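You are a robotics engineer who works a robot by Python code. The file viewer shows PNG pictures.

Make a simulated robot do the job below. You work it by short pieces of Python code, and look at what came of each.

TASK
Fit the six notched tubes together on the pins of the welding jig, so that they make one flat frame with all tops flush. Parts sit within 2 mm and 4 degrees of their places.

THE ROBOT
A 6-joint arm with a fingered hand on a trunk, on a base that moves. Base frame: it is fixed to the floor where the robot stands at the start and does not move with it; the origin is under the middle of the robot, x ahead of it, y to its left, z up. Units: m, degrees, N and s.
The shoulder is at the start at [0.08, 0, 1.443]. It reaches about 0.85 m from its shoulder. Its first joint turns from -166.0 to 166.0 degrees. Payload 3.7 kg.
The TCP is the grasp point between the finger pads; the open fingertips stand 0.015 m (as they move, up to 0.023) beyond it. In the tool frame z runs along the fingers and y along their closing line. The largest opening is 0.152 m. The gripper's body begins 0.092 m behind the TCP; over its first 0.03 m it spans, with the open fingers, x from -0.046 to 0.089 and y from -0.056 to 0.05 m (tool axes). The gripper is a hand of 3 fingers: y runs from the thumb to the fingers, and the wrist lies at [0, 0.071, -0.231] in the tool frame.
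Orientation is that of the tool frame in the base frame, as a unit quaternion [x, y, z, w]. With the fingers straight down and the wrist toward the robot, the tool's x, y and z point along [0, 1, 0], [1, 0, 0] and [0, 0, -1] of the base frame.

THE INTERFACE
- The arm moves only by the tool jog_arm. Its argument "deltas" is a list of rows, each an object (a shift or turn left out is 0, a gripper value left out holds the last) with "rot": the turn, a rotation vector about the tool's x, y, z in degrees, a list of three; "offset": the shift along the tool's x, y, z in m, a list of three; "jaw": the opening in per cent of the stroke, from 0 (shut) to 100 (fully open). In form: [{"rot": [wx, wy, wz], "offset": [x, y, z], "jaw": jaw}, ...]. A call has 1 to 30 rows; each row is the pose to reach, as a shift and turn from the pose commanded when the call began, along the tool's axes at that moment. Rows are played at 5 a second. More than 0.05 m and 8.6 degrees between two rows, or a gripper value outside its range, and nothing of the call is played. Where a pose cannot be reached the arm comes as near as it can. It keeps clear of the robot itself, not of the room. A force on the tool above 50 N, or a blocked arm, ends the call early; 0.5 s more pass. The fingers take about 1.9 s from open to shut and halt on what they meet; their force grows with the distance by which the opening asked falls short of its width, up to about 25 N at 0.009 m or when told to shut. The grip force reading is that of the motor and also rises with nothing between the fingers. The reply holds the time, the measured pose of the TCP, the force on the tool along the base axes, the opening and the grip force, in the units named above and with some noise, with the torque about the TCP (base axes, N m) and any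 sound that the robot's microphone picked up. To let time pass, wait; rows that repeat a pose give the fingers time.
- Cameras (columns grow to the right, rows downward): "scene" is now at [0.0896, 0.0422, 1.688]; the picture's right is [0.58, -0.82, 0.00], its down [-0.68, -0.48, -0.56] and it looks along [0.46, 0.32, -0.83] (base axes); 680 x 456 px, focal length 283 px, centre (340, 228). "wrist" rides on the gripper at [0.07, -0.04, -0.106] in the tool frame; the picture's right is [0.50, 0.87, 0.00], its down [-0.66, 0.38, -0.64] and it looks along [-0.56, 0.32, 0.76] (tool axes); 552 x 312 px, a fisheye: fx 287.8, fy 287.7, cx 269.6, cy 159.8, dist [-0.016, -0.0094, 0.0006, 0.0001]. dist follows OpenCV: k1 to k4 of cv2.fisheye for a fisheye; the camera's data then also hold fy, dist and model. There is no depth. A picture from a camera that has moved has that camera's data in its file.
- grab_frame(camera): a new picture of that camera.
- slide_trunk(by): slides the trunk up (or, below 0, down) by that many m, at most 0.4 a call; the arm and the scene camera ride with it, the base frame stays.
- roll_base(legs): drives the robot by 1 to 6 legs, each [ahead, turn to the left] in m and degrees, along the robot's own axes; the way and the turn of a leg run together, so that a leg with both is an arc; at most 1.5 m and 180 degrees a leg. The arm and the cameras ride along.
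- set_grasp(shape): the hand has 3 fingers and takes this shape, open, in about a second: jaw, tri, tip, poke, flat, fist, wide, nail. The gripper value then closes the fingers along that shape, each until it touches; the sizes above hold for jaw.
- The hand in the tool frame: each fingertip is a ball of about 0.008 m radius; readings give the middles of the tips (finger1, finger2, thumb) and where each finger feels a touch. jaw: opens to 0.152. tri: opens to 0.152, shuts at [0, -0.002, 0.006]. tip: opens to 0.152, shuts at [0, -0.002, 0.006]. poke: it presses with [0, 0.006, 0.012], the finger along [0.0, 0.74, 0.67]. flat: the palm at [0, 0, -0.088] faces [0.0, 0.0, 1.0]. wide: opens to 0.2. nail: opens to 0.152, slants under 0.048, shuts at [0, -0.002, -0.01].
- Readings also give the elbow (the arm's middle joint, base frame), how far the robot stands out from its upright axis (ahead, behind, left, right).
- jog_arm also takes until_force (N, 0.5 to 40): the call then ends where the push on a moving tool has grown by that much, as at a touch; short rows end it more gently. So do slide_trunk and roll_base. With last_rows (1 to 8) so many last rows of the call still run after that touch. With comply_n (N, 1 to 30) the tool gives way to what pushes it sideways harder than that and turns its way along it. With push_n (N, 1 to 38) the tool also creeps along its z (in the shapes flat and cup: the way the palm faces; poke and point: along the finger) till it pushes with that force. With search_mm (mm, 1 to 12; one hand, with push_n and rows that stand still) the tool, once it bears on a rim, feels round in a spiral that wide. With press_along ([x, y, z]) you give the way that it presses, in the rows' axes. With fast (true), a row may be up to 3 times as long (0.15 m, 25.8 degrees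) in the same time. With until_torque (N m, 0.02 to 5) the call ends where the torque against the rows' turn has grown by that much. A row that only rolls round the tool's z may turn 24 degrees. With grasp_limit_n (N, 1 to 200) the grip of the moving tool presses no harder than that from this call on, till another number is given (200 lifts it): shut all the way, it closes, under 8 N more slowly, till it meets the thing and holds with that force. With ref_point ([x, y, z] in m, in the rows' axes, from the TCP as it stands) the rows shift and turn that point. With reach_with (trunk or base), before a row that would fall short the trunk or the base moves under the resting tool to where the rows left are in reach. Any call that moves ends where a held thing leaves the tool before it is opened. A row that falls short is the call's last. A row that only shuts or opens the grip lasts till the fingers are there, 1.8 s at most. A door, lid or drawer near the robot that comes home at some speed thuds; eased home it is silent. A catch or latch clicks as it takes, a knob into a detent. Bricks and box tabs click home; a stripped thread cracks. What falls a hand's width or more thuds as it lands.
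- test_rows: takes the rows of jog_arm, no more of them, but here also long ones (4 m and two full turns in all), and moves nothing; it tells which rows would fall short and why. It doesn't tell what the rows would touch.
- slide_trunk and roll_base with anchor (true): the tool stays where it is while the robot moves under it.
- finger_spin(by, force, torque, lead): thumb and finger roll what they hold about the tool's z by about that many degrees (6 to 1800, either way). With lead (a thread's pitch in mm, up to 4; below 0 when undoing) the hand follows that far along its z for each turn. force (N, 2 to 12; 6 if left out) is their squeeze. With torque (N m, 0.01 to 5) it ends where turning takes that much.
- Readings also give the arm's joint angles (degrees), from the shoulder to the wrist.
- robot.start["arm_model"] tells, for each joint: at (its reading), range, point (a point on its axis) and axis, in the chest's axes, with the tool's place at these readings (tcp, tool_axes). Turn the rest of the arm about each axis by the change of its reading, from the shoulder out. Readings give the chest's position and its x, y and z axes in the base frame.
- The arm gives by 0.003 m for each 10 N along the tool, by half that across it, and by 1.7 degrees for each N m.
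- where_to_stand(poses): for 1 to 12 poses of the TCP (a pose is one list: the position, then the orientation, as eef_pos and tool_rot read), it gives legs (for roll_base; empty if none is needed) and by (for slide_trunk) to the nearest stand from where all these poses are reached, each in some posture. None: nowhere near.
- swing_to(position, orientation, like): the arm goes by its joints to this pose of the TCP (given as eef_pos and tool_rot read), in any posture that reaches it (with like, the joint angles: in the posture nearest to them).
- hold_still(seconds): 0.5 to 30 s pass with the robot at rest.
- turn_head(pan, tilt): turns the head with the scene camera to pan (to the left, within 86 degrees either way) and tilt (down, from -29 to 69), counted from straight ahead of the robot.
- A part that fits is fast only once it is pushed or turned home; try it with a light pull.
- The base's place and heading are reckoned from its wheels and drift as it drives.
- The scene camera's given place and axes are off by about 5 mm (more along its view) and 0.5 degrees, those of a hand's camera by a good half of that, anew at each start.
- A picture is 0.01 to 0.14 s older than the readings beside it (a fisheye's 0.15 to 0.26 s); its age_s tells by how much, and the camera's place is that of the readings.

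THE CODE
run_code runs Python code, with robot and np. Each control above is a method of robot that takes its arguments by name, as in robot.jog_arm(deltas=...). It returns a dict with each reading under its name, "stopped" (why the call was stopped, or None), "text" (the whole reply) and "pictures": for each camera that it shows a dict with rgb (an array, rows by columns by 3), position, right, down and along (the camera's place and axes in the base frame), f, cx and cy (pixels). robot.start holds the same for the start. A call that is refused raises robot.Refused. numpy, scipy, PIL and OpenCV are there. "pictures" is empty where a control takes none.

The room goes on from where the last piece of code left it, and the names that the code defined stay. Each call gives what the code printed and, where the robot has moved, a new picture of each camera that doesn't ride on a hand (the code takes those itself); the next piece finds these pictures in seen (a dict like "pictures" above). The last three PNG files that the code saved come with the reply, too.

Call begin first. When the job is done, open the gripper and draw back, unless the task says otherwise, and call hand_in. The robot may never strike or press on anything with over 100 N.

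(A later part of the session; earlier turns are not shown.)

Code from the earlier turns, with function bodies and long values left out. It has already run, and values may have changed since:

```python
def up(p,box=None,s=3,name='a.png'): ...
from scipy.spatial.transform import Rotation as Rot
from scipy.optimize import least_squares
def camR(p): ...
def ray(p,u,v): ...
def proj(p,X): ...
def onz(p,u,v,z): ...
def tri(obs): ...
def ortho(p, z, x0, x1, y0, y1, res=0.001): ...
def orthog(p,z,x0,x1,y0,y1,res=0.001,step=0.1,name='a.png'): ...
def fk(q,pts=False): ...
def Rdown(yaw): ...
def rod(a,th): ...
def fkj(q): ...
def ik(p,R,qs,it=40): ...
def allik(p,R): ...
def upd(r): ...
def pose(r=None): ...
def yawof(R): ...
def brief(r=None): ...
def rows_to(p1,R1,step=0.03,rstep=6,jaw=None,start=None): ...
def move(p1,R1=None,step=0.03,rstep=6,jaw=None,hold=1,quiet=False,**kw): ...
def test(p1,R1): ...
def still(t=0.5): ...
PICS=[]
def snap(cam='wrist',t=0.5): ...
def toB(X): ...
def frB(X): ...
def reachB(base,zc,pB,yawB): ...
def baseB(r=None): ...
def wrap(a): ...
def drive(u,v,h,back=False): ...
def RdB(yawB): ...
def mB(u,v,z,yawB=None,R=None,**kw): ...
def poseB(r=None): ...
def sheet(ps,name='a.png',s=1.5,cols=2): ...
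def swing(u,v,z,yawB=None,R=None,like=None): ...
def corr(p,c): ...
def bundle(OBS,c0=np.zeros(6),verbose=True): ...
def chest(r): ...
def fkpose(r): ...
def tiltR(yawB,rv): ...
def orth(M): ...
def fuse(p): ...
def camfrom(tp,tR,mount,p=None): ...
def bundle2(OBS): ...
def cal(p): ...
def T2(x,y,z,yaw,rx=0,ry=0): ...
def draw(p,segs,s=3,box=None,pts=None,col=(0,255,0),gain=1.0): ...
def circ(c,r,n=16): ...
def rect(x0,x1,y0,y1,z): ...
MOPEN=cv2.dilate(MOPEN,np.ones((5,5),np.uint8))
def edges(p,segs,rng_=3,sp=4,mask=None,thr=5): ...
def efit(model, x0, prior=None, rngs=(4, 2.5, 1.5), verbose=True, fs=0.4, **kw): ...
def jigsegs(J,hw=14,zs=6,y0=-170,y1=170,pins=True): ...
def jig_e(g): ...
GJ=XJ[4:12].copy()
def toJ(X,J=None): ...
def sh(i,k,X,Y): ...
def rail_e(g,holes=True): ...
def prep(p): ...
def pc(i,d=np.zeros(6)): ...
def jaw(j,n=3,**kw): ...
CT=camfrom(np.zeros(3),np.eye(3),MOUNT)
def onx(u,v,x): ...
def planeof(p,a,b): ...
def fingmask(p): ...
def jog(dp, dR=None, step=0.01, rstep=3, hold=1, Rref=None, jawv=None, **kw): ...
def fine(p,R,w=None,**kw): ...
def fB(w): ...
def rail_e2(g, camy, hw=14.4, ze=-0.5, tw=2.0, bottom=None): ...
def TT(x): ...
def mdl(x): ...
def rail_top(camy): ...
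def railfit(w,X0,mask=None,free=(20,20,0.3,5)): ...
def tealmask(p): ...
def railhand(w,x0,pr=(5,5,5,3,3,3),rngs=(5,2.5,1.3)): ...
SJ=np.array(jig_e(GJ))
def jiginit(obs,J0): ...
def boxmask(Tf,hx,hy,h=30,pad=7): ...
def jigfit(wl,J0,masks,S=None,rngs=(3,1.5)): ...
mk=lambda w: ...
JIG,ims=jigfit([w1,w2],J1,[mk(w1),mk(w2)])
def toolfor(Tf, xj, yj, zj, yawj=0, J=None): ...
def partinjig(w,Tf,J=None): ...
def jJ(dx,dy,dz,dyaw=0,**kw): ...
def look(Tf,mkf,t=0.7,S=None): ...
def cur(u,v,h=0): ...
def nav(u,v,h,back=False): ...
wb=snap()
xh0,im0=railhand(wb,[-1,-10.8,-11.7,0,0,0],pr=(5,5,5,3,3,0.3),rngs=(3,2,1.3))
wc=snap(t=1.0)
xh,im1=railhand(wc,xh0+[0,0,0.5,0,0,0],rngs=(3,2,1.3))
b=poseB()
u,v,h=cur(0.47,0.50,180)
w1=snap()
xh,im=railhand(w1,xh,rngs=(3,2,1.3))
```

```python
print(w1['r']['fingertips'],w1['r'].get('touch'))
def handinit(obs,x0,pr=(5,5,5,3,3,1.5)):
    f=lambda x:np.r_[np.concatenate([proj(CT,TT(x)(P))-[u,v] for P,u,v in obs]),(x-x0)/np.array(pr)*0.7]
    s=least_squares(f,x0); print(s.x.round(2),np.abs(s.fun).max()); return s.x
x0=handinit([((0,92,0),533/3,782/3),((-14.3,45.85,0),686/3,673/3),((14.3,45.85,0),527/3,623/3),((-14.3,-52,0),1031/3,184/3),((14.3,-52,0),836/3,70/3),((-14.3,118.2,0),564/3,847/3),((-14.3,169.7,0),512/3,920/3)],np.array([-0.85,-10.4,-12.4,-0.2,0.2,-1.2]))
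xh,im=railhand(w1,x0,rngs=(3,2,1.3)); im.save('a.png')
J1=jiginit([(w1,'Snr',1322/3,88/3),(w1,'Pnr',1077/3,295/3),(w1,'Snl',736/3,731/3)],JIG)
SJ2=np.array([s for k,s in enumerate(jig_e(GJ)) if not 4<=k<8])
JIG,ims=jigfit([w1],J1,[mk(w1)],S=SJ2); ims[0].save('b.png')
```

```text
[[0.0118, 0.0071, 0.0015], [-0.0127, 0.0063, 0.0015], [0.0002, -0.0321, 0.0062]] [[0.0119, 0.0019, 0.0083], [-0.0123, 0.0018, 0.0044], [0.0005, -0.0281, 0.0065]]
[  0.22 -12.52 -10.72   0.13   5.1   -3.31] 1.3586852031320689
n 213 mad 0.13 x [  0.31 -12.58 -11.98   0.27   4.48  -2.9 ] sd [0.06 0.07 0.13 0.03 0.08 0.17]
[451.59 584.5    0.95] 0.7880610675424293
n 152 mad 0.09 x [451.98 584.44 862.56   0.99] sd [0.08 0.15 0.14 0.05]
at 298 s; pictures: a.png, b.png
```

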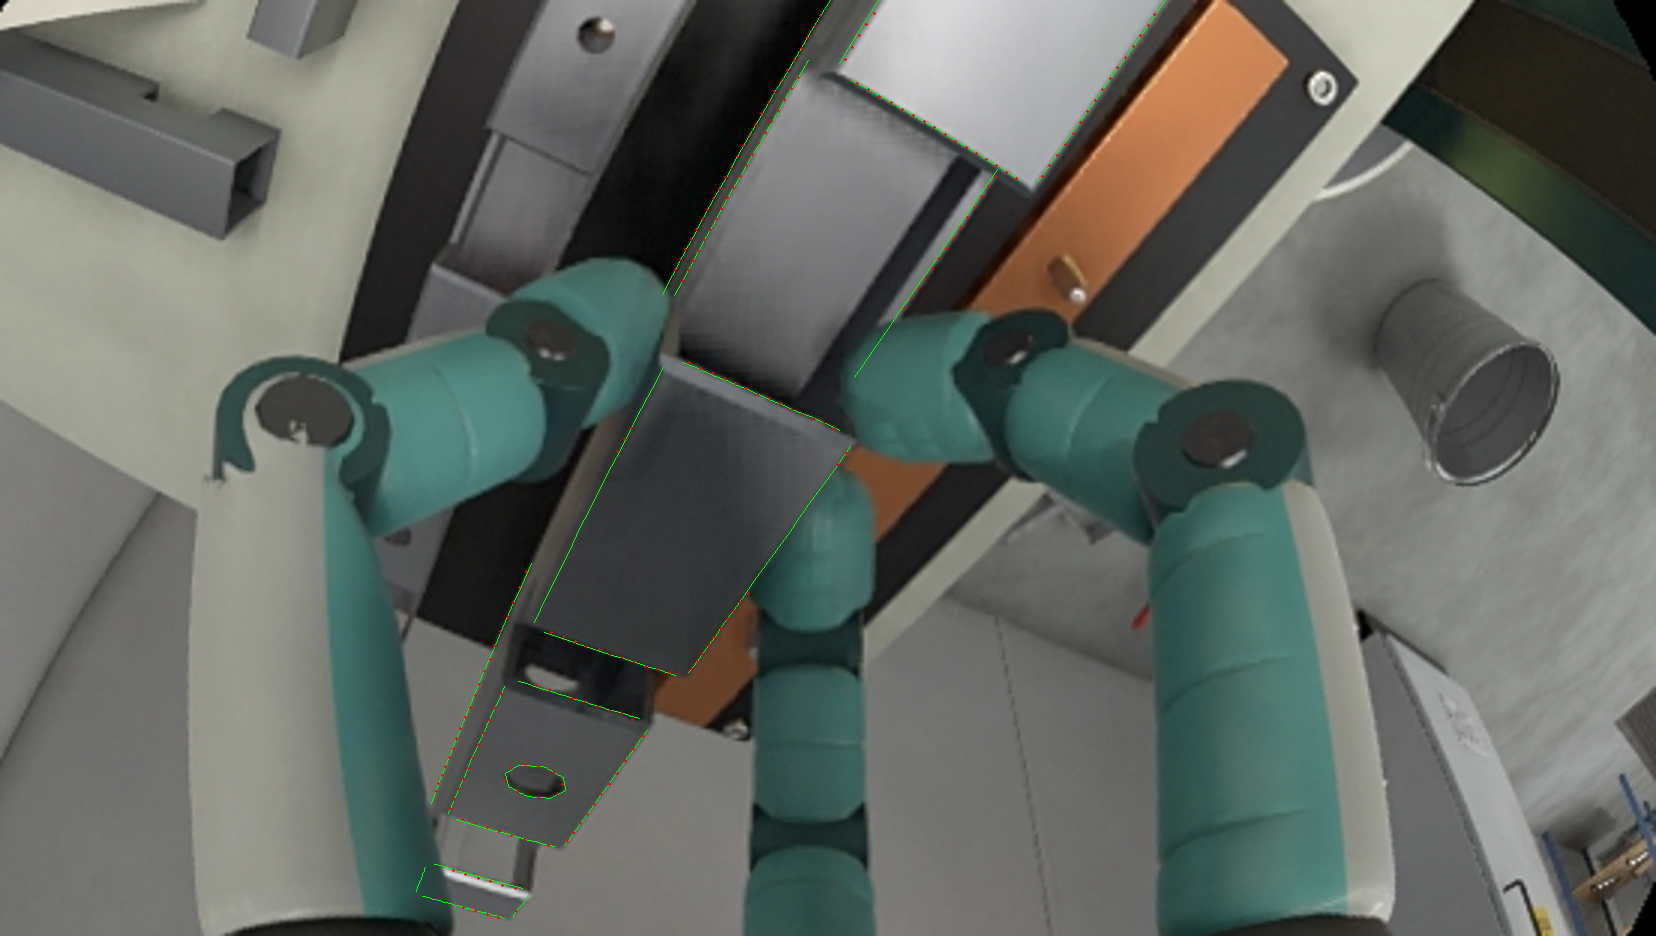

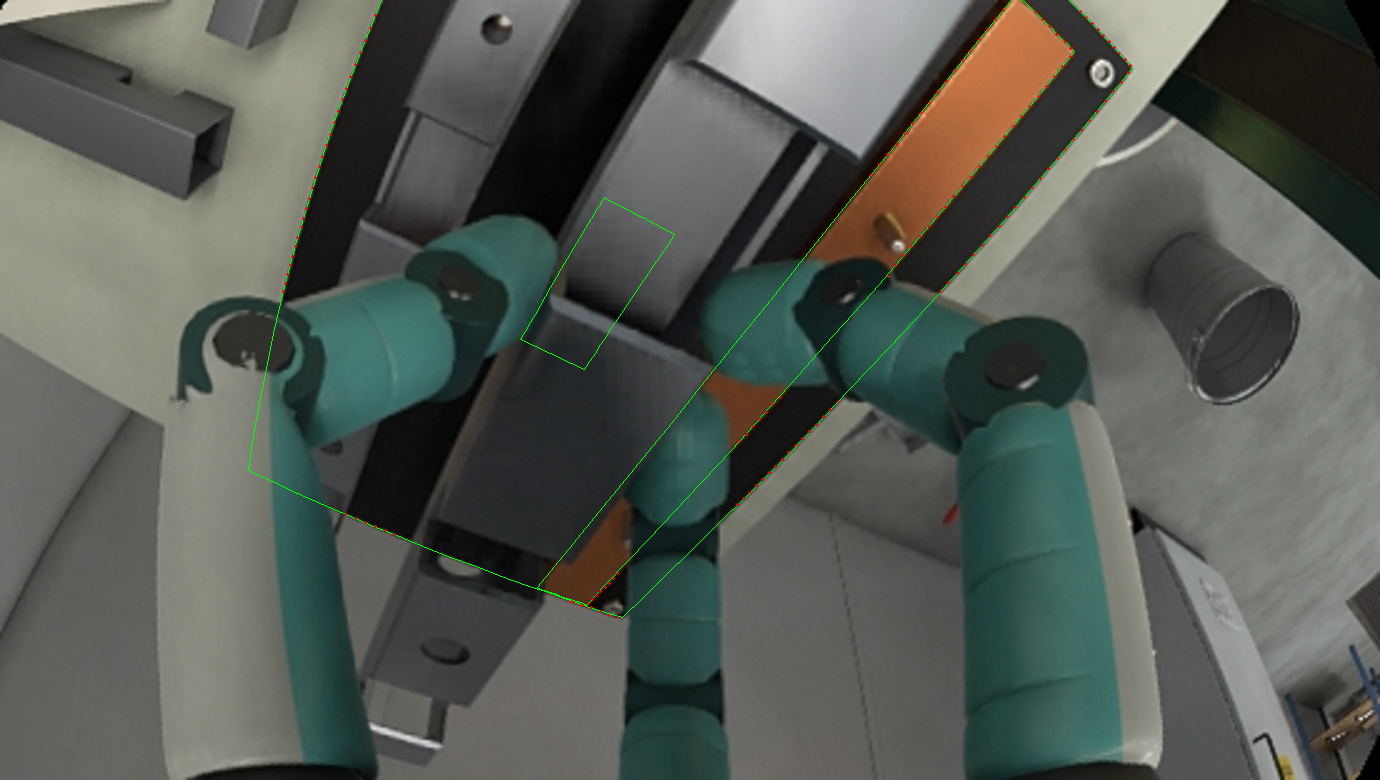

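```python
def mk(w):
    m=fingmask(w)|boxmask(TT(xh),15,170); return m
p_,R_=toolfor(TT(xh),-70,0,74)
fine(p_,R_,w1,step=0.007,rstep=1); w=snap(t=1)
xh,im=railhand(w,xh,rngs=(3,2,1.3)); Jw,ims=jigfit([w],JIG,[mk(w)],S=SJ2)
print(partinjig(w,TT(xh)),partinjig(w,TT(xh),Jw),w['r']['fingertips'])
sheet([im,ims[0]],s=1,cols=1)
```

```text
n 223 mad 0.18 x [  0.42 -12.63 -12.33   0.2    4.3   -2.47] sd [0.06 0.07 0.14 0.04 0.09 0.16]
n 110 mad 0.21 x [451.31 584.7  862.6    0.52] sd [0.07 0.19 0.19 0.06]
[-70.82   0.93  75.17   0.01   0.08   0.37] [-70.16   0.09  75.13   0.47   0.08   0.37] [[0.0118, 0.0071, 0.0015], [-0.0127, 0.0063, 0.0015], [-0.0001, -0.032, 0.0049]]
at 304 s; pictures: scene, a.png
```

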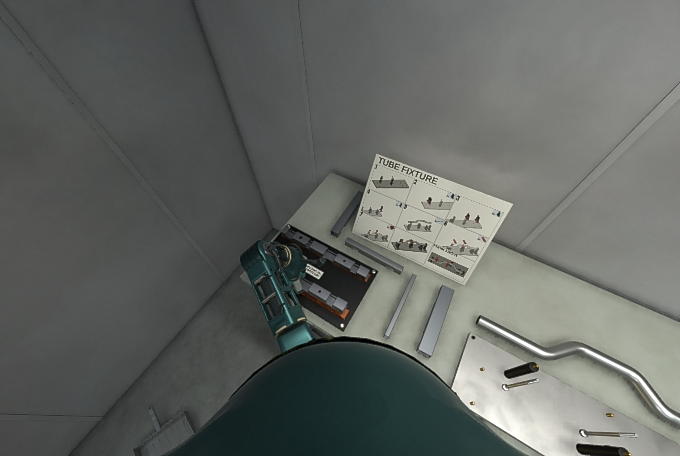

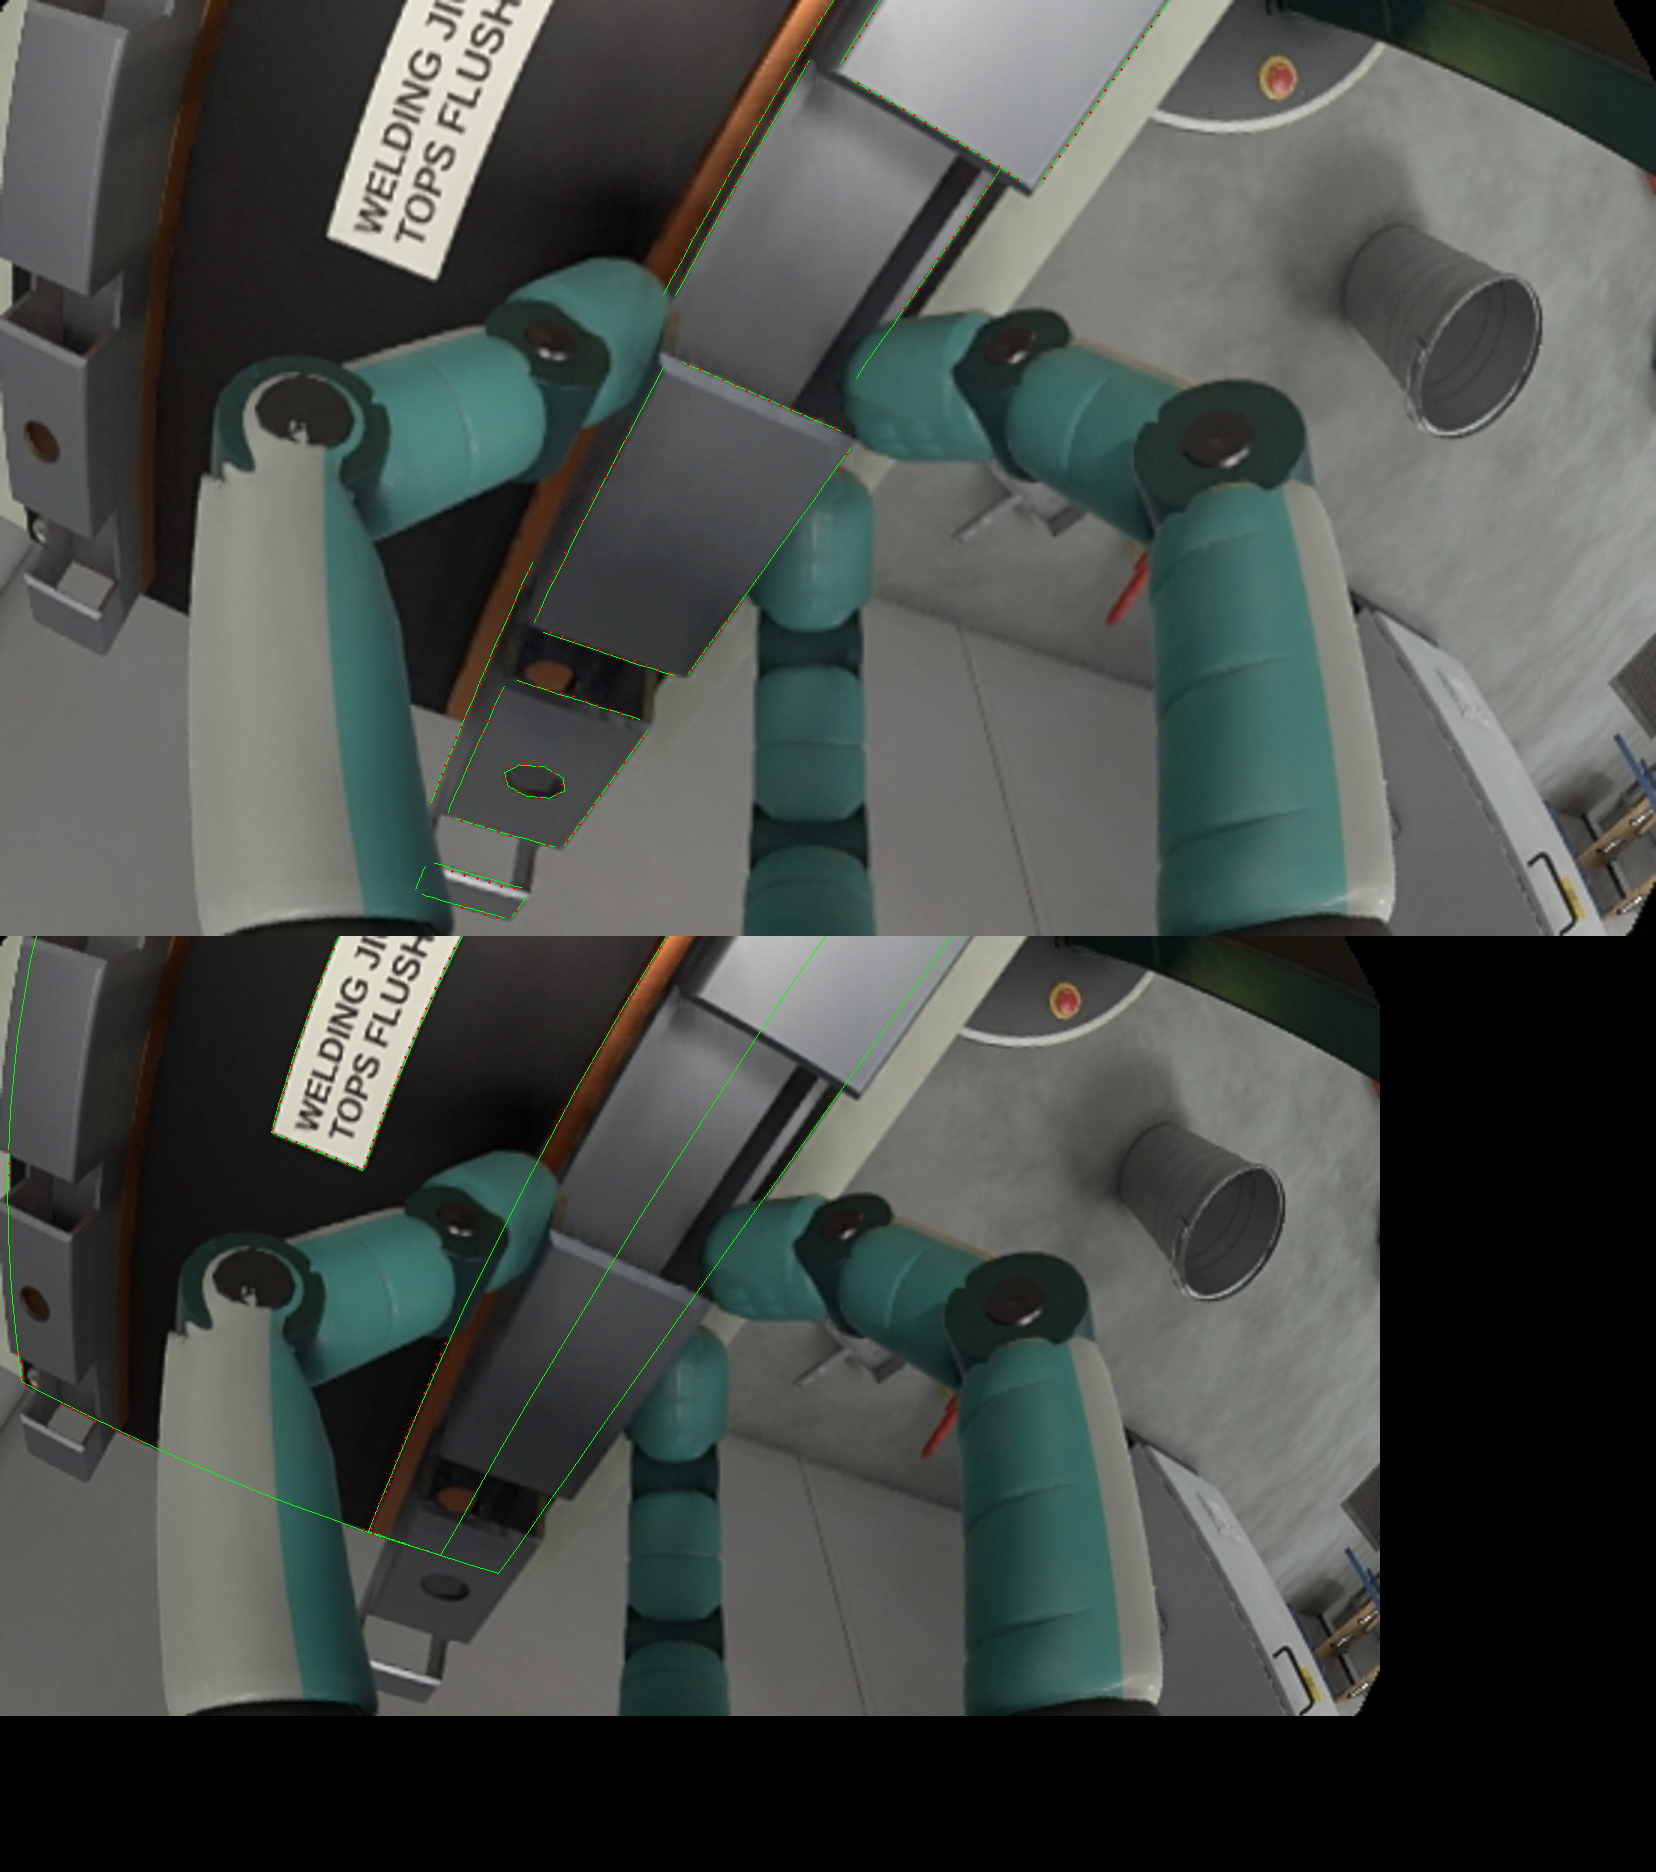

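```python
JIG,_=jigfit([w1,w],JIG,[mk(w1),mk(w)],S=SJ2)
def look(Tf,mkf,t=0.7,S=None,pr=(20,20,0.2,0.03)):
    w=snap(t=t); prep(w); c=cal(w); m=mkf(w)
    Jw,E=efit(lambda x:[(c,T2(*x)(S),m)],JIG,pr,rngs=(3,1.5),verbose=False)
    a=partinjig(w,Tf,Jw); print('  part',a,'by arm',partinjig(w,Tf)[:4],'n',len(E[0]),'F',w['r']['mean force'],'T',w['r']['wrist_torque']); return w,a
p_,R_=toolfor(TT(xh),-70,0,61.5)
fine(p_,R_,w,step=0.003,rstep=1)
w,a=look(TT(xh),mk,S=SJ2); x_,im=railhand(w,xh,rngs=(2,1.3))
for k in range(2):
    if abs(a[0]+70)>0.6 or abs(a[1])>0.6 or abs(a[3])>0.25:
        jJ(-70-a[0],-a[1],0,-a[3],step=0.001); w,a=look(TT(xh),mk,S=SJ2)
if abs(a[0]+70)<0.9 and abs(a[1])<0.9:
    r=jJ(0,0,-9,step=0.001,until_force=5); brief(r); w,a=look(TT(xh),mk,S=SJ2)
x_,im=railhand(w,xh,rngs=(3,1.3)); im.save('a.png')
```

```text
n 249 mad 0.24 x [451.71 584.67 862.29   1.01] sd [0.07 0.14 0.13 0.04]
  part [-68.7   -0.26  62.07   0.03  -0.22   0.02] by arm [-68.77   0.82  61.39   0.03] n 72 F [0.14, 0.09, -4.48] T [0.02, 0.1, 0.01]
n 224 mad 0.18 x [  0.38 -12.8  -12.23   0.27   4.39  -1.97] sd [0.06 0.07 0.12 0.04 0.08 0.17]
  part [-70.59  -0.37  61.02   0.42  -0.23   0.03] by arm [-70.45   0.42  60.97   0.  ] n 108 F [0.0, -0.06, -4.77] T [-0.02, 0.06, -0.03]
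  part [-69.61   1.    61.1   -0.56  -0.24   0.13] by arm [-69.4    1.1   61.02  -0.57] n 84 F [-0.08, 0.02, -4.89] T [-0.03, 0.05, -0.01]
n 221 mad 0.24 x [  0.38 -12.64 -12.23   0.16   4.42  -2.36] sd [0.07 0.08 0.14 0.05 0.09 0.19]
at 310 s; pictures: scene, a.png
```

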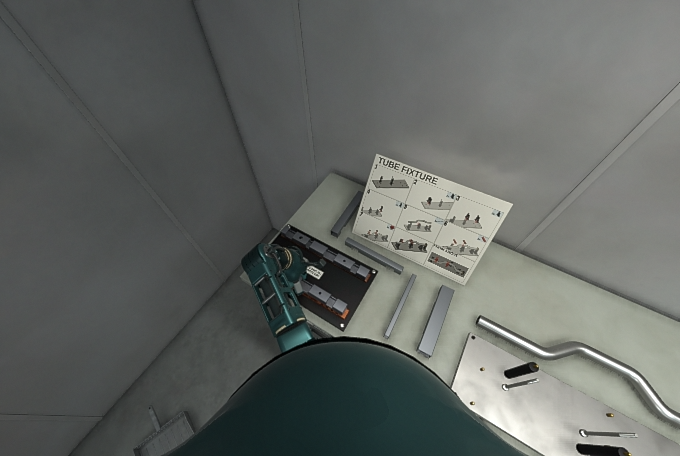

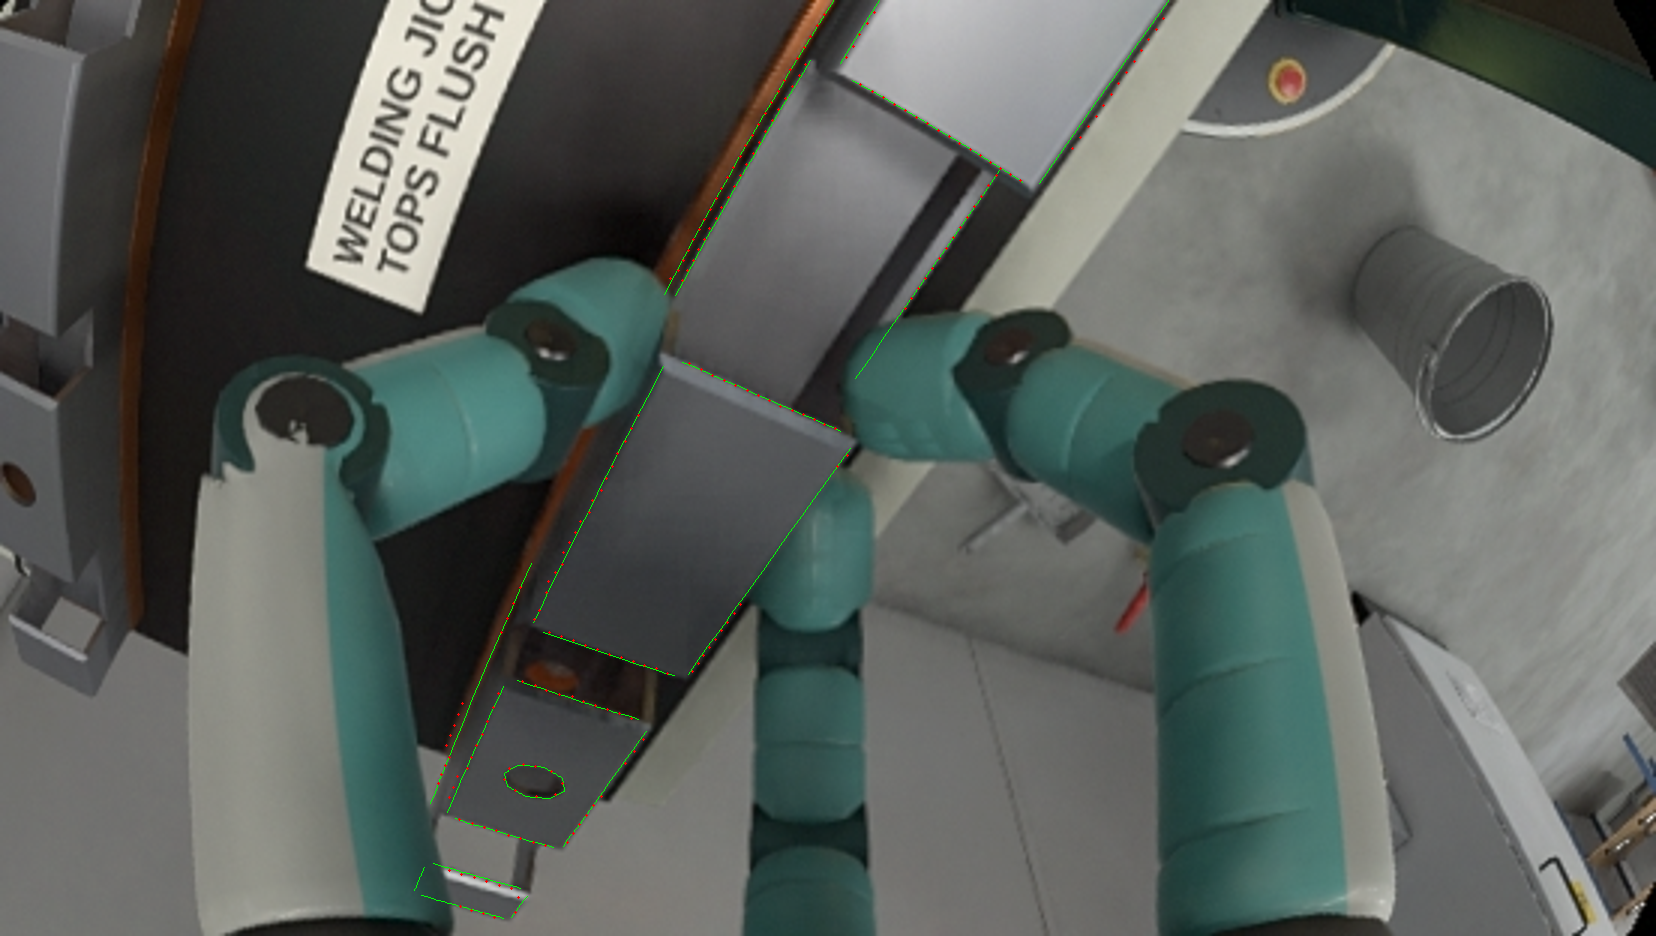

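```python
jJ(-0.3,-0.7,0,0.35,step=0.001); w,a=look(TT(xh),mk,S=SJ2)
r=jJ(0,0,-9,step=0.001,until_force=5); brief(r); w,a=look(TT(xh),mk,S=SJ2)
x_,im=railhand(w,xh,rngs=(3,1.3))
if not r['stopped'] and abs(x_[4]-xh[4])<0.6:
    r=jJ(0,0,-16,step=0.001,until_force=6); brief(r); w,a=look(TT(xh),mk,S=SJ2)
    x_,im=railhand(w,xh,rngs=(3,1.3))
im.save('a.png')
```

```text
part [-70.27  -0.73  60.5    0.44  -0.18   0.24] by arm [-69.87  -0.66  60.44  -0.01] n 98 F [0.22, 0.17, -4.68] T [0.01, 0.05, 0.0]
p [0.2299 0.6498 0.9027] yaw -166.4 z [-0.028 -0.087 -0.996] F [0.0, -0.4, -5.3] T [-0.02, 0.09, -0.01] gap 0.0406 gf 25.0 q [-29.4, 15.2, 0.0, 78.0, -34.7, -78.7, -118.2] stop None
  part [-69.98   0.14  51.65  -0.    -0.2    0.27] by arm [-70.28  -0.38  51.94  -0.02] n 89 F [0.05, -0.59, -5.15] T [0.01, 0.04, -0.02]
n 228 mad 0.18 x [  0.46 -12.77 -12.21   0.21   4.69  -1.97] sd [0.06 0.07 0.12 0.04 0.07 0.16]
p [0.2301 0.6501 0.8909] yaw -166.4 z [-0.023 -0.084 -0.996] F [0.0, 0.2, -2.4] T [0.0, -0.03, -0.01] gap 0.0409 gf 24.6 q [-29.6, 15.3, 0.0, 75.4, -35.4, -76.5, -116.5] stop stopped in row 15: the force on the tool changed by as much as was asked; the commanded pose now lies on the row's line, as far along as the tool got
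  part [-70.1   -0.26  40.68   0.03  -0.06  -0.05] by arm [-69.91  -0.14  40.81  -0.01] n 112 F [0.06, -0.22, -1.87] T [0.01, -0.02, 0.01]
n 209 mad 0.25 x [  0.35 -12.51 -12.27   0.22   4.42  -2.46] sd [0.06 0.08 0.14 0.06 0.08 0.21]
at 319 s; pictures: scene, a.png
```

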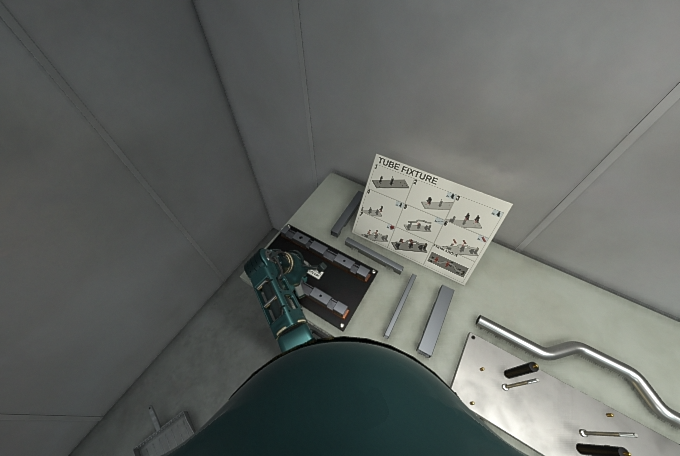

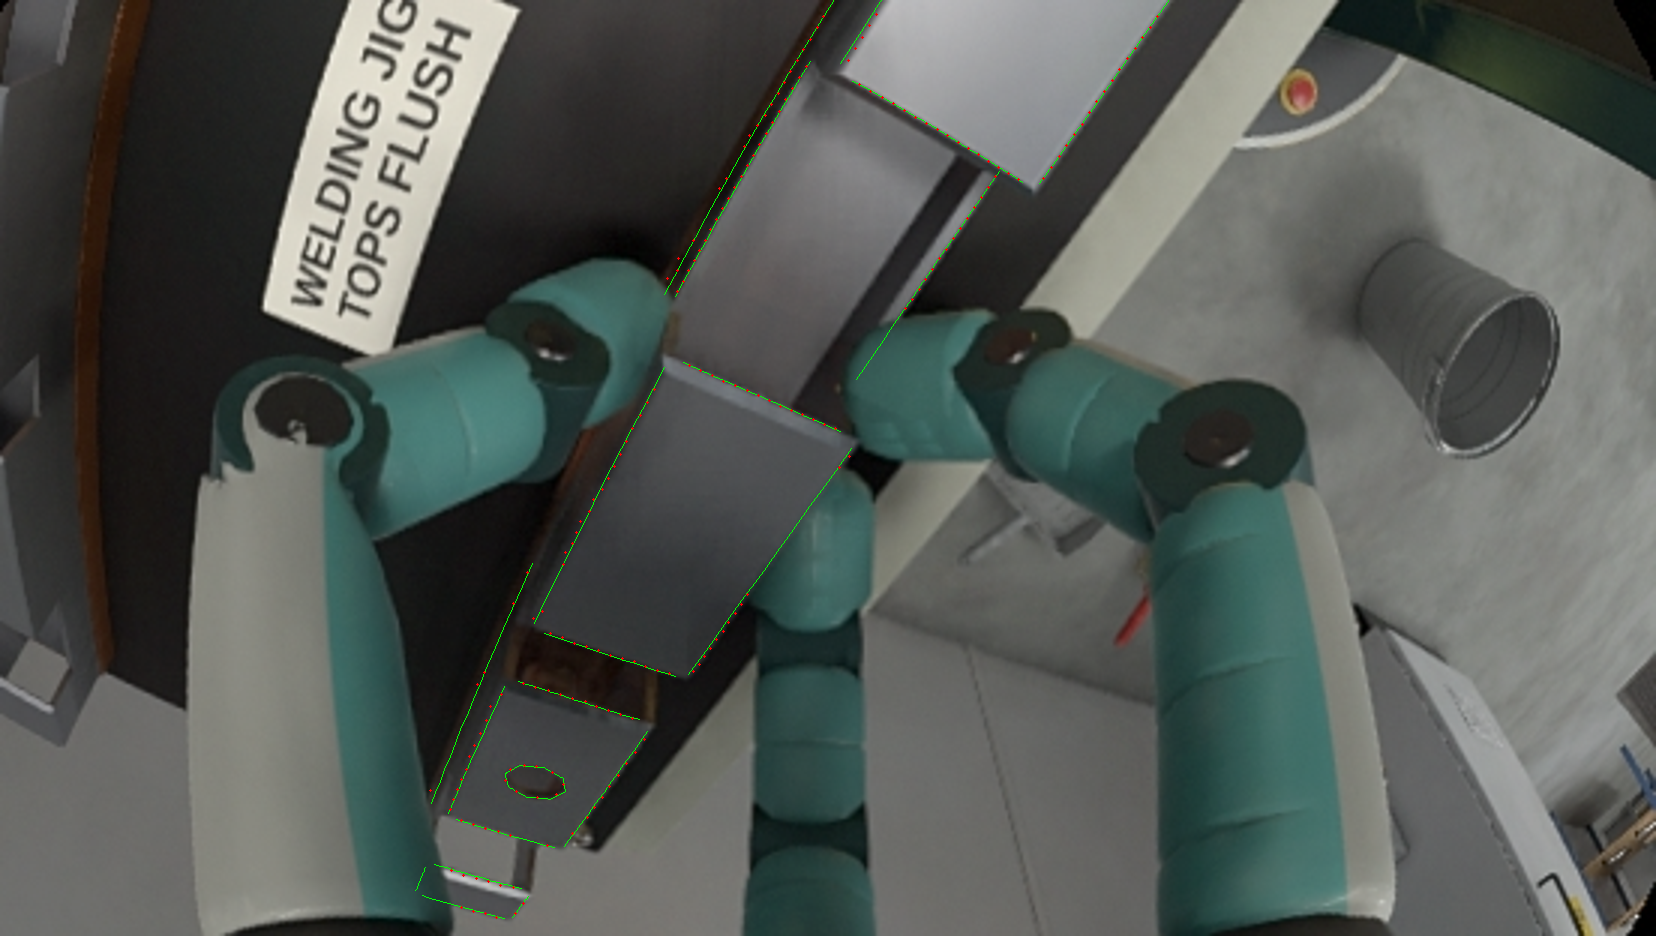

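```python
r=jaw(19,3,grasp_limit_n=4); r=jaw(44,3); brief(r)
r=jJ(-2,0,3,step=0.003)
r=jJ(0,0,50,step=0.008,until_force=5); brief(r)
jaw(100,3,grasp_limit_n=200)
L=[]
for u,v,z,y in [(0.45,0.55,0.99,180),(0.45,0.42,0.98,165),(0.52,0.36,0.96,170),(0.52,0.19,0.95,150),(0.52,0.10,0.97,120),(0.58,0.55,0.96,175)]:
    u,v,y=cur(u,v,y); t=test(frB([u,v,z]),RdB(y))
    if t.startswith('every row'):
        if v<0.15: print('near posts',u,v)
        mB(u,v,z,y,until_force=8,step=0.02); L.append(snap())
    else: print(t)
    if len(L)==4: break
sheet(L)
```

```text
p [0.2327 0.6507 0.8943] yaw -166.4 z [-0.021 -0.085 -0.996] F [0.0, 0.1, -0.4] T [-0.02, -0.01, 0.03] gap 0.0658 gf 0.0 q [-29.2, 15.5, 0.0, 75.7, -35.2, -76.6, -117.1] stop None
p [0.2306 0.649  0.9429] yaw -166.4 z [-0.021 -0.085 -0.996] F [-0.6, 0.5, 0.2] T [0.01, -0.02, 0.02] gap 0.0658 gf 0.1 q [-29.7, 15.0, 0.0, 87.1, -34.4, -85.9, -123.0] stop None
p [0.3035 0.6436 0.9918] yaw -166.4 z [ 0.003 -0.002 -1.   ] F [0.5, -0.7, 0.1] T [0.01, -0.01, -0.02] gap 0.1517 gf 0.1 q [-18.9, 16.5, 0.0, 95.0, -29.9, -84.3, -134.1] stop None
p [0.3352 0.5213 0.9777] yaw 178.9 z [-0.004  0.004 -1.   ] F [0.3, 0.2, 0.0] T [0.0, 0.02, -0.01] gap 0.1517 gf 0.0 q [-5.1, 4.0, 0.0, 109.2, -29.8, -86.1, -133.9] stop None
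p [0.4199 0.4761 0.9617] yaw -176.1 z [ 0.    -0.006 -1.   ] F [0.6, 0.1, -0.4] T [0.01, -0.04, -0.01] gap 0.1517 gf 0.1 q [11.1, 8.3, 0.0, 99.9, -19.9, -73.3, -150.3] stop None
p [0.4599 0.313  0.9493] yaw 163.7 z [-0.003  0.008 -1.   ] F [0.6, 0.4, -0.8] T [-0.02, 0.02, 0.0] gap 0.1517 gf 0.0 q [36.3, 6.2, 0.0, 99.9, -16.5, -70.0, -154.3] stop None
at 350 s; pictures: scene, a.png
```

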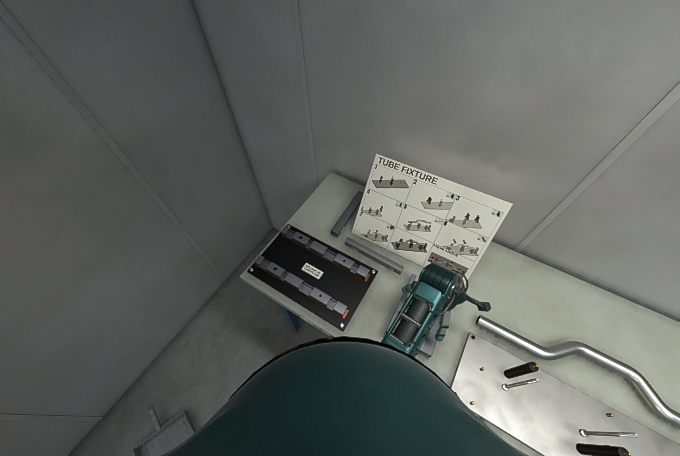

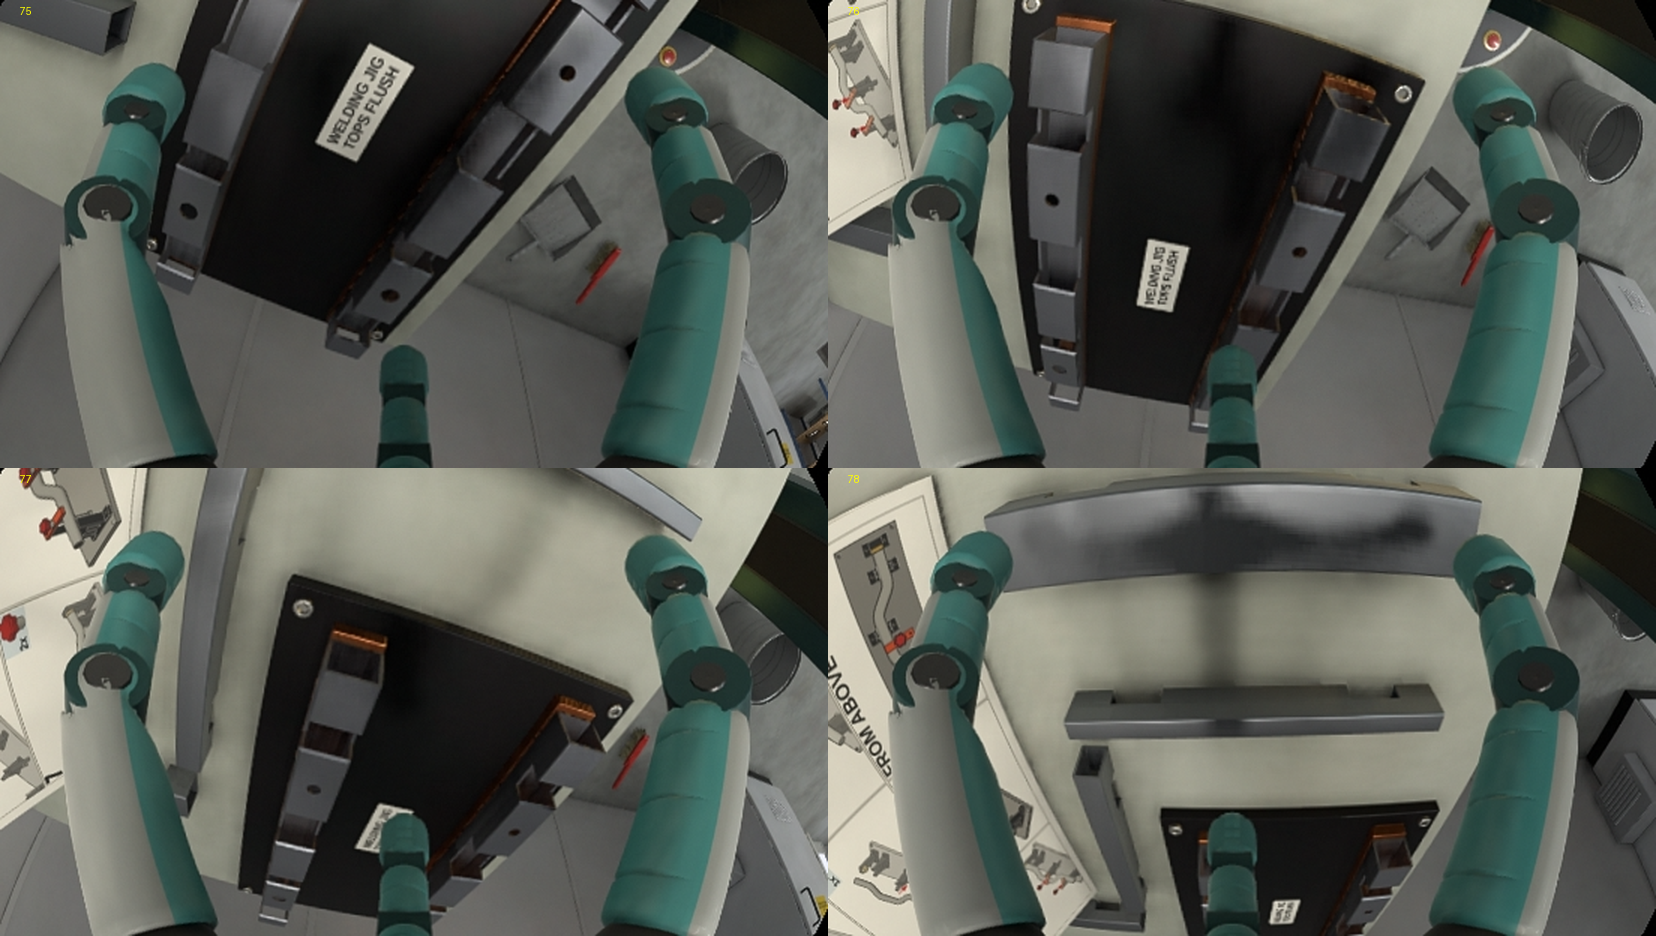

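```python
SJ3=np.array([s for k,s in enumerate(jig_e(GJ)) if not 4<=k<12])
def rails_s(c,J,xr,xn,hide=()):
    cy=toJ(c['position'],J)[1]; S=[]
    for a in (xr,xn):
        o=toB(T2(*J)([a[0],a[1],a[2]]))*1000
        S+=list(T2(*o,J[3]+a[3])(np.array(rail_top(cy))))
    return np.array(S)
ids=[75,76,77,78]
def mdl(x):
    out=[]
    for k,i in enumerate(ids):
        c=pc(i,x[12+6*k:18+6*k]); out.append((c,np.r_[T2(*x[:4])(SJ3),rails_s(c,x[:4],x[4:8],x[8:12])],MOPEN))
    return out
X,E=efit(mdl,np.r_[JIG,70,0,40,0,-70,0,40,0,np.zeros(24)],np.r_[[10]*12,([.12]*3+[.02]*3)*4],rngs=(2.5,1.5,1.2))
print(X[:12].reshape(3,4).round(2)); JIG=X[:4].copy(); RF=X[4:8].copy(); RN=X[8:12].copy()
f=lambda a,b,z:(toB(onz(*sh(78,3,a,b),z))*1000).round(1)[:2]
print('B bottom',[f(a,b,.852) for a,b in [(1076,690),(1113,690),(1163,688),(1347,685),(1398,685),(1430,685)]])
print('B top',[f(a,b,.882) for a,b in [(1065,722),(1443,715),(1067,738),(1440,730)]])
print('A top',[f(a,b,.882) for a,b in [(985,517),(1481,502),(1215,487),(1215,572)]])
print('C top',[f(a,b,.882) for a,b in [(1074,775),(1101,772),(1117,907),(1136,906)]])
up(PICS[78],(90,0,470,312),s=4)
```

```text
n 1186 mad 0.18 x [452.28 584.93 863.21   0.98  69.31  -1.    41.26  -0.16 -69.96  -0.54  41.5    0.02   0.02  -0.43] sd [0.19 0.2  0.21 0.04 0.11 0.25 0.22 0.05 0.18 0.22 0.23 0.07 0.14 0.26]
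[[452.28 584.93 863.21   0.98]
 [ 69.31  -1.    41.26  -0.16]
 [-69.96  -0.54  41.5    0.02]]
B bottom [array([613.6, 281.8]), array([589.2, 281.6]), array([558. , 279.8]), array([447.7, 275.3]), array([414.1, 274.1]), array([391.4, 273.3])]
B top [array([611.8, 281.3]), array([394.4, 272.3]), array([613.7, 294. ]), array([392. , 284.3])]
A top [array([628.3, 160.5]), array([410.9, 148.9]), array([526.1, 156.2]), array([525.9, 193.5])]
C top [array([617.6, 327.5]), array([598.1, 323.3]), array([630.6, 541.5]), array([609. , 534.2])]
at 350 s; pictures: a.png
```

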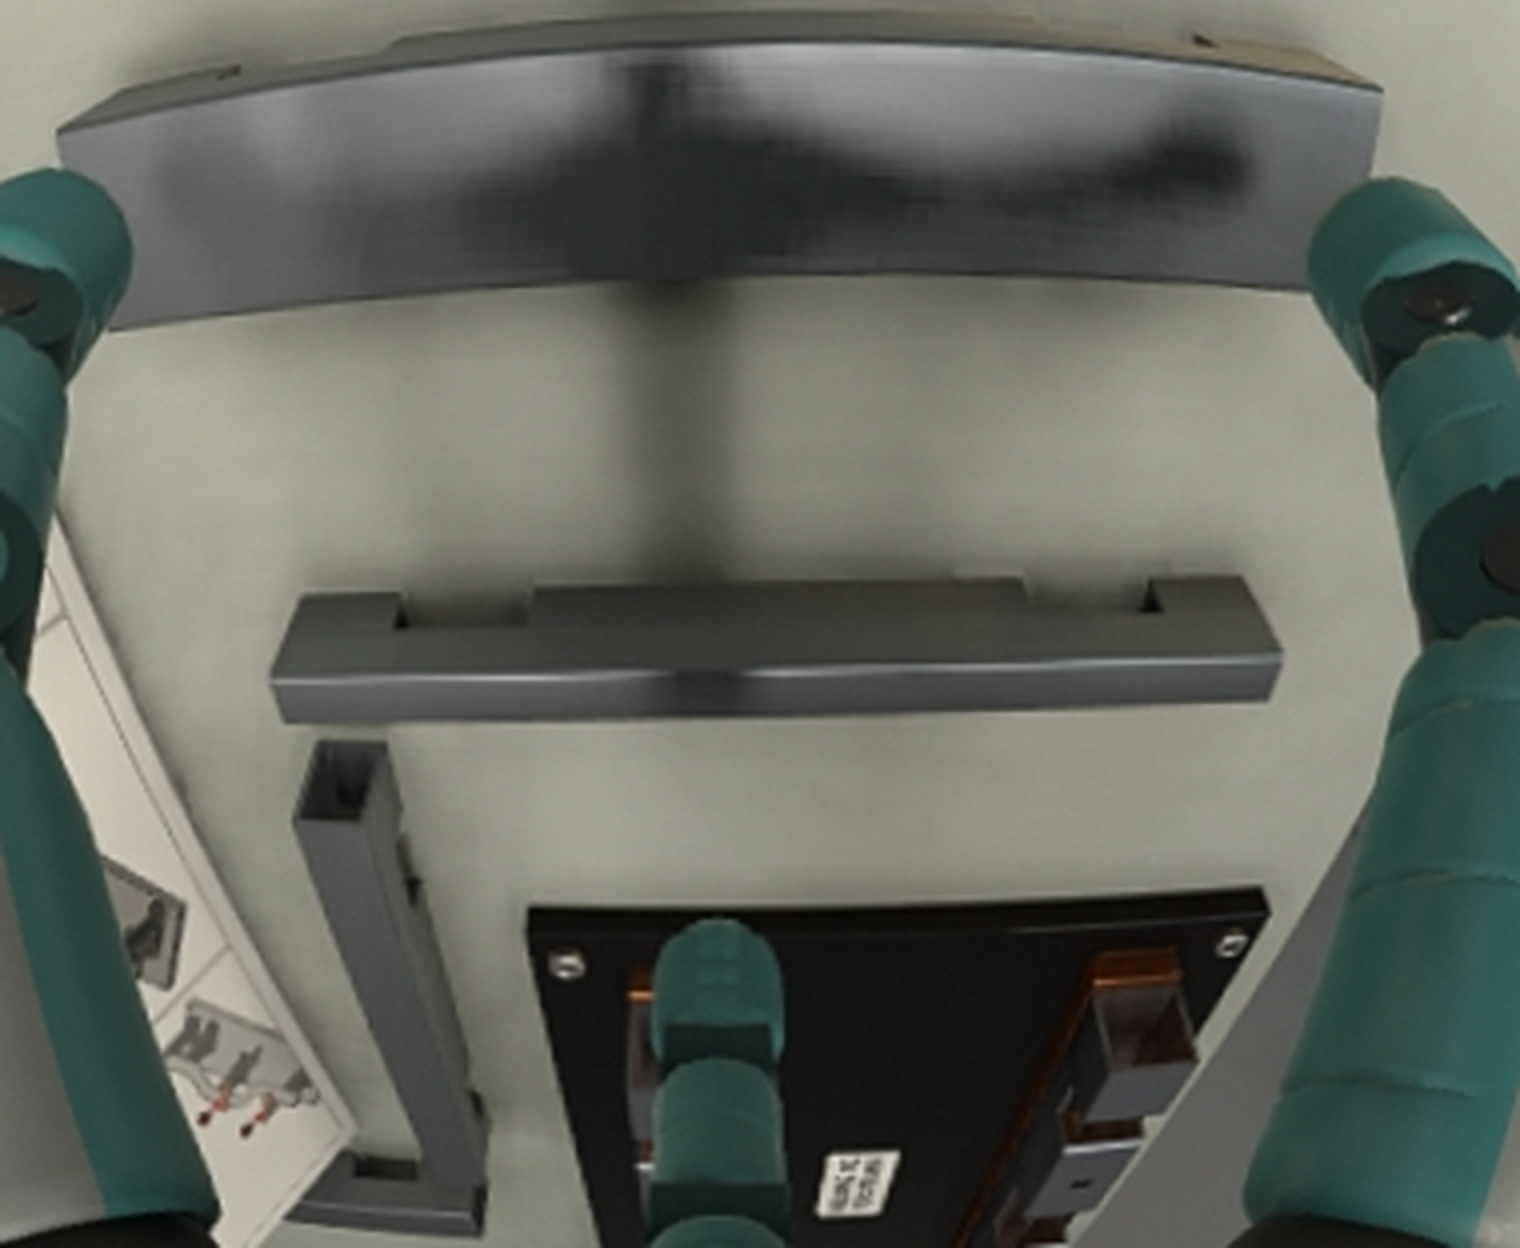

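```python
mB(0.46,0.36,1.04,170)
mB(0.42,0.45,1.07,180)
swing(0.42,0.45,1.07,-110,like=[7,10,0,120,28,-100,145])
L=[]
for u,v,z,y in [(0.56,0.34,0.97,-105),(0.50,0.30,0.95,-110),(0.56,0.22,0.96,-110),(0.47,0.20,0.95,-120)]:
    t=test(frB([u,v,z]),RdB(y))
    if t.startswith('every row'):
        mB(u,v,z,y); L.append(snap())
    else: print(t)
def cross_e(w,cam,hl=110,notch=True,bottom=True):
    # frame: y along the tube, top at z=0; cam = camera's place in that frame
    h=w/2-0.86; S=[((-h,-hl+1,-.5),(-h,hl-1,-.5)),((h,-hl+1,-.5),(h,hl-1,-.5))]
    for sg in (-1,1):
        if cam[1]*sg<hl-5: S.append(((-h+1,sg*hl,0),(h-1,sg*hl,0)))
    sx=np.sign(cam[0])
    if abs(cam[0])>w/2+12:
        X=sx*w/2
        if bottom: S+=[((X-.5*sx,a,-29.4),(X-.5*sx,b,-29.4)) for a,b in ((-hl+1,-87),(-53,53),(87,hl-1))]
        if notch:
            for sg in (-1,1):
                S+=[((X,sg*55,-15),(X,sg*85,-15))]
                if cam[1]*sg<hl: S+=[((X,sg*hl,-2),(X,sg*hl,-28))]
                if cam[1]*sg<54: S+=[((X,sg*54,-16),(X,sg*54,-28))]
    return S
def inframe(c,x): return (toB(c['position'])*1000-x[:3])@Rot.from_euler('z',x[3],degrees=True).as_matrix()
XA=np.array([519,173.5,882.1,93]); XB=np.array([503,283,882.1,92.3])
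sheet([draw(cal(w),np.r_[T2(*XA)(np.array(cross_e(40,inframe(cal(w),XA)))),T2(*XB)(np.array(cross_e(15,inframe(cal(w),XB))))],s=1.5) for w in L],s=1)
```

```text
p [0.369  0.4541 1.0398] yaw -177.2 z [ 0. -0. -1.] F [0.3, 0.5, 0.4] T [-0.01, 0.02, -0.02] gap 0.1517 gf 0.0 q [8.9, 4.0, 0.0, 123.5, -20.8, -92.4, -154.0] stop None
p [0.3088 0.5311 1.0699] yaw -167.3 z [ 0.006  0.001 -1.   ] F [-0.2, -0.8, -0.6] T [0.0, -0.02, 0.01] gap 0.1517 gf 0.0 q [-8.5, 7.7, 0.0, 126.5, -25.5, -100.5, -151.5] stop None
p [0.309  0.5328 1.0697] yaw -97.2 z [-0.    -0.002 -1.   ] F [0.2, -0.6, 0.2] T [-0.02, 0.0, 0.06] gap 0.1517 gf 0.0 q [7.5, 8.6, 0.0, 125.5, 27.8, -102.0, 148.5] stop None
p [0.4687 0.4552 0.9709] yaw -92.2 z [-0.004  0.004 -1.   ] F [0.2, 0.2, -0.7] T [-0.01, -0.02, -0.01] gap 0.1517 gf 0.2 q [30.7, 20.7, 0.0, 83.8, 38.3, -91.0, 112.0] stop None
p [0.4233 0.4033 0.9496] yaw -97.1 z [ 0.004  0.002 -1.   ] F [-0.2, 0.6, -0.1] T [0.02, -0.01, 0.0] gap 0.1517 gf 0.0 q [36.6, 9.5, 0.0, 95.7, 38.3, -91.7, 111.4] stop None
p [0.5004 0.3379 0.9591] yaw -97.6 z [-0.004 -0.002 -1.   ] F [-0.3, 0.4, 0.2] T [-0.01, -0.01, -0.01] gap 0.1517 gf 0.0 q [46.7, 22.6, 0.0, 78.3, 39.7, -94.8, 101.7] stop None
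p [0.4114 0.2988 0.952 ] yaw -107.0 z [ 0.001 -0.004 -1.   ] F [0.0, -0.5, -0.2] T [0.02, -0.02, -0.04] gap 0.1517 gf 0.1 q [53.6, 5.5, 0.0, 101.4, 39.7, -97.5, 107.2] stop None
at 370 s; pictures: scene, a.png
```

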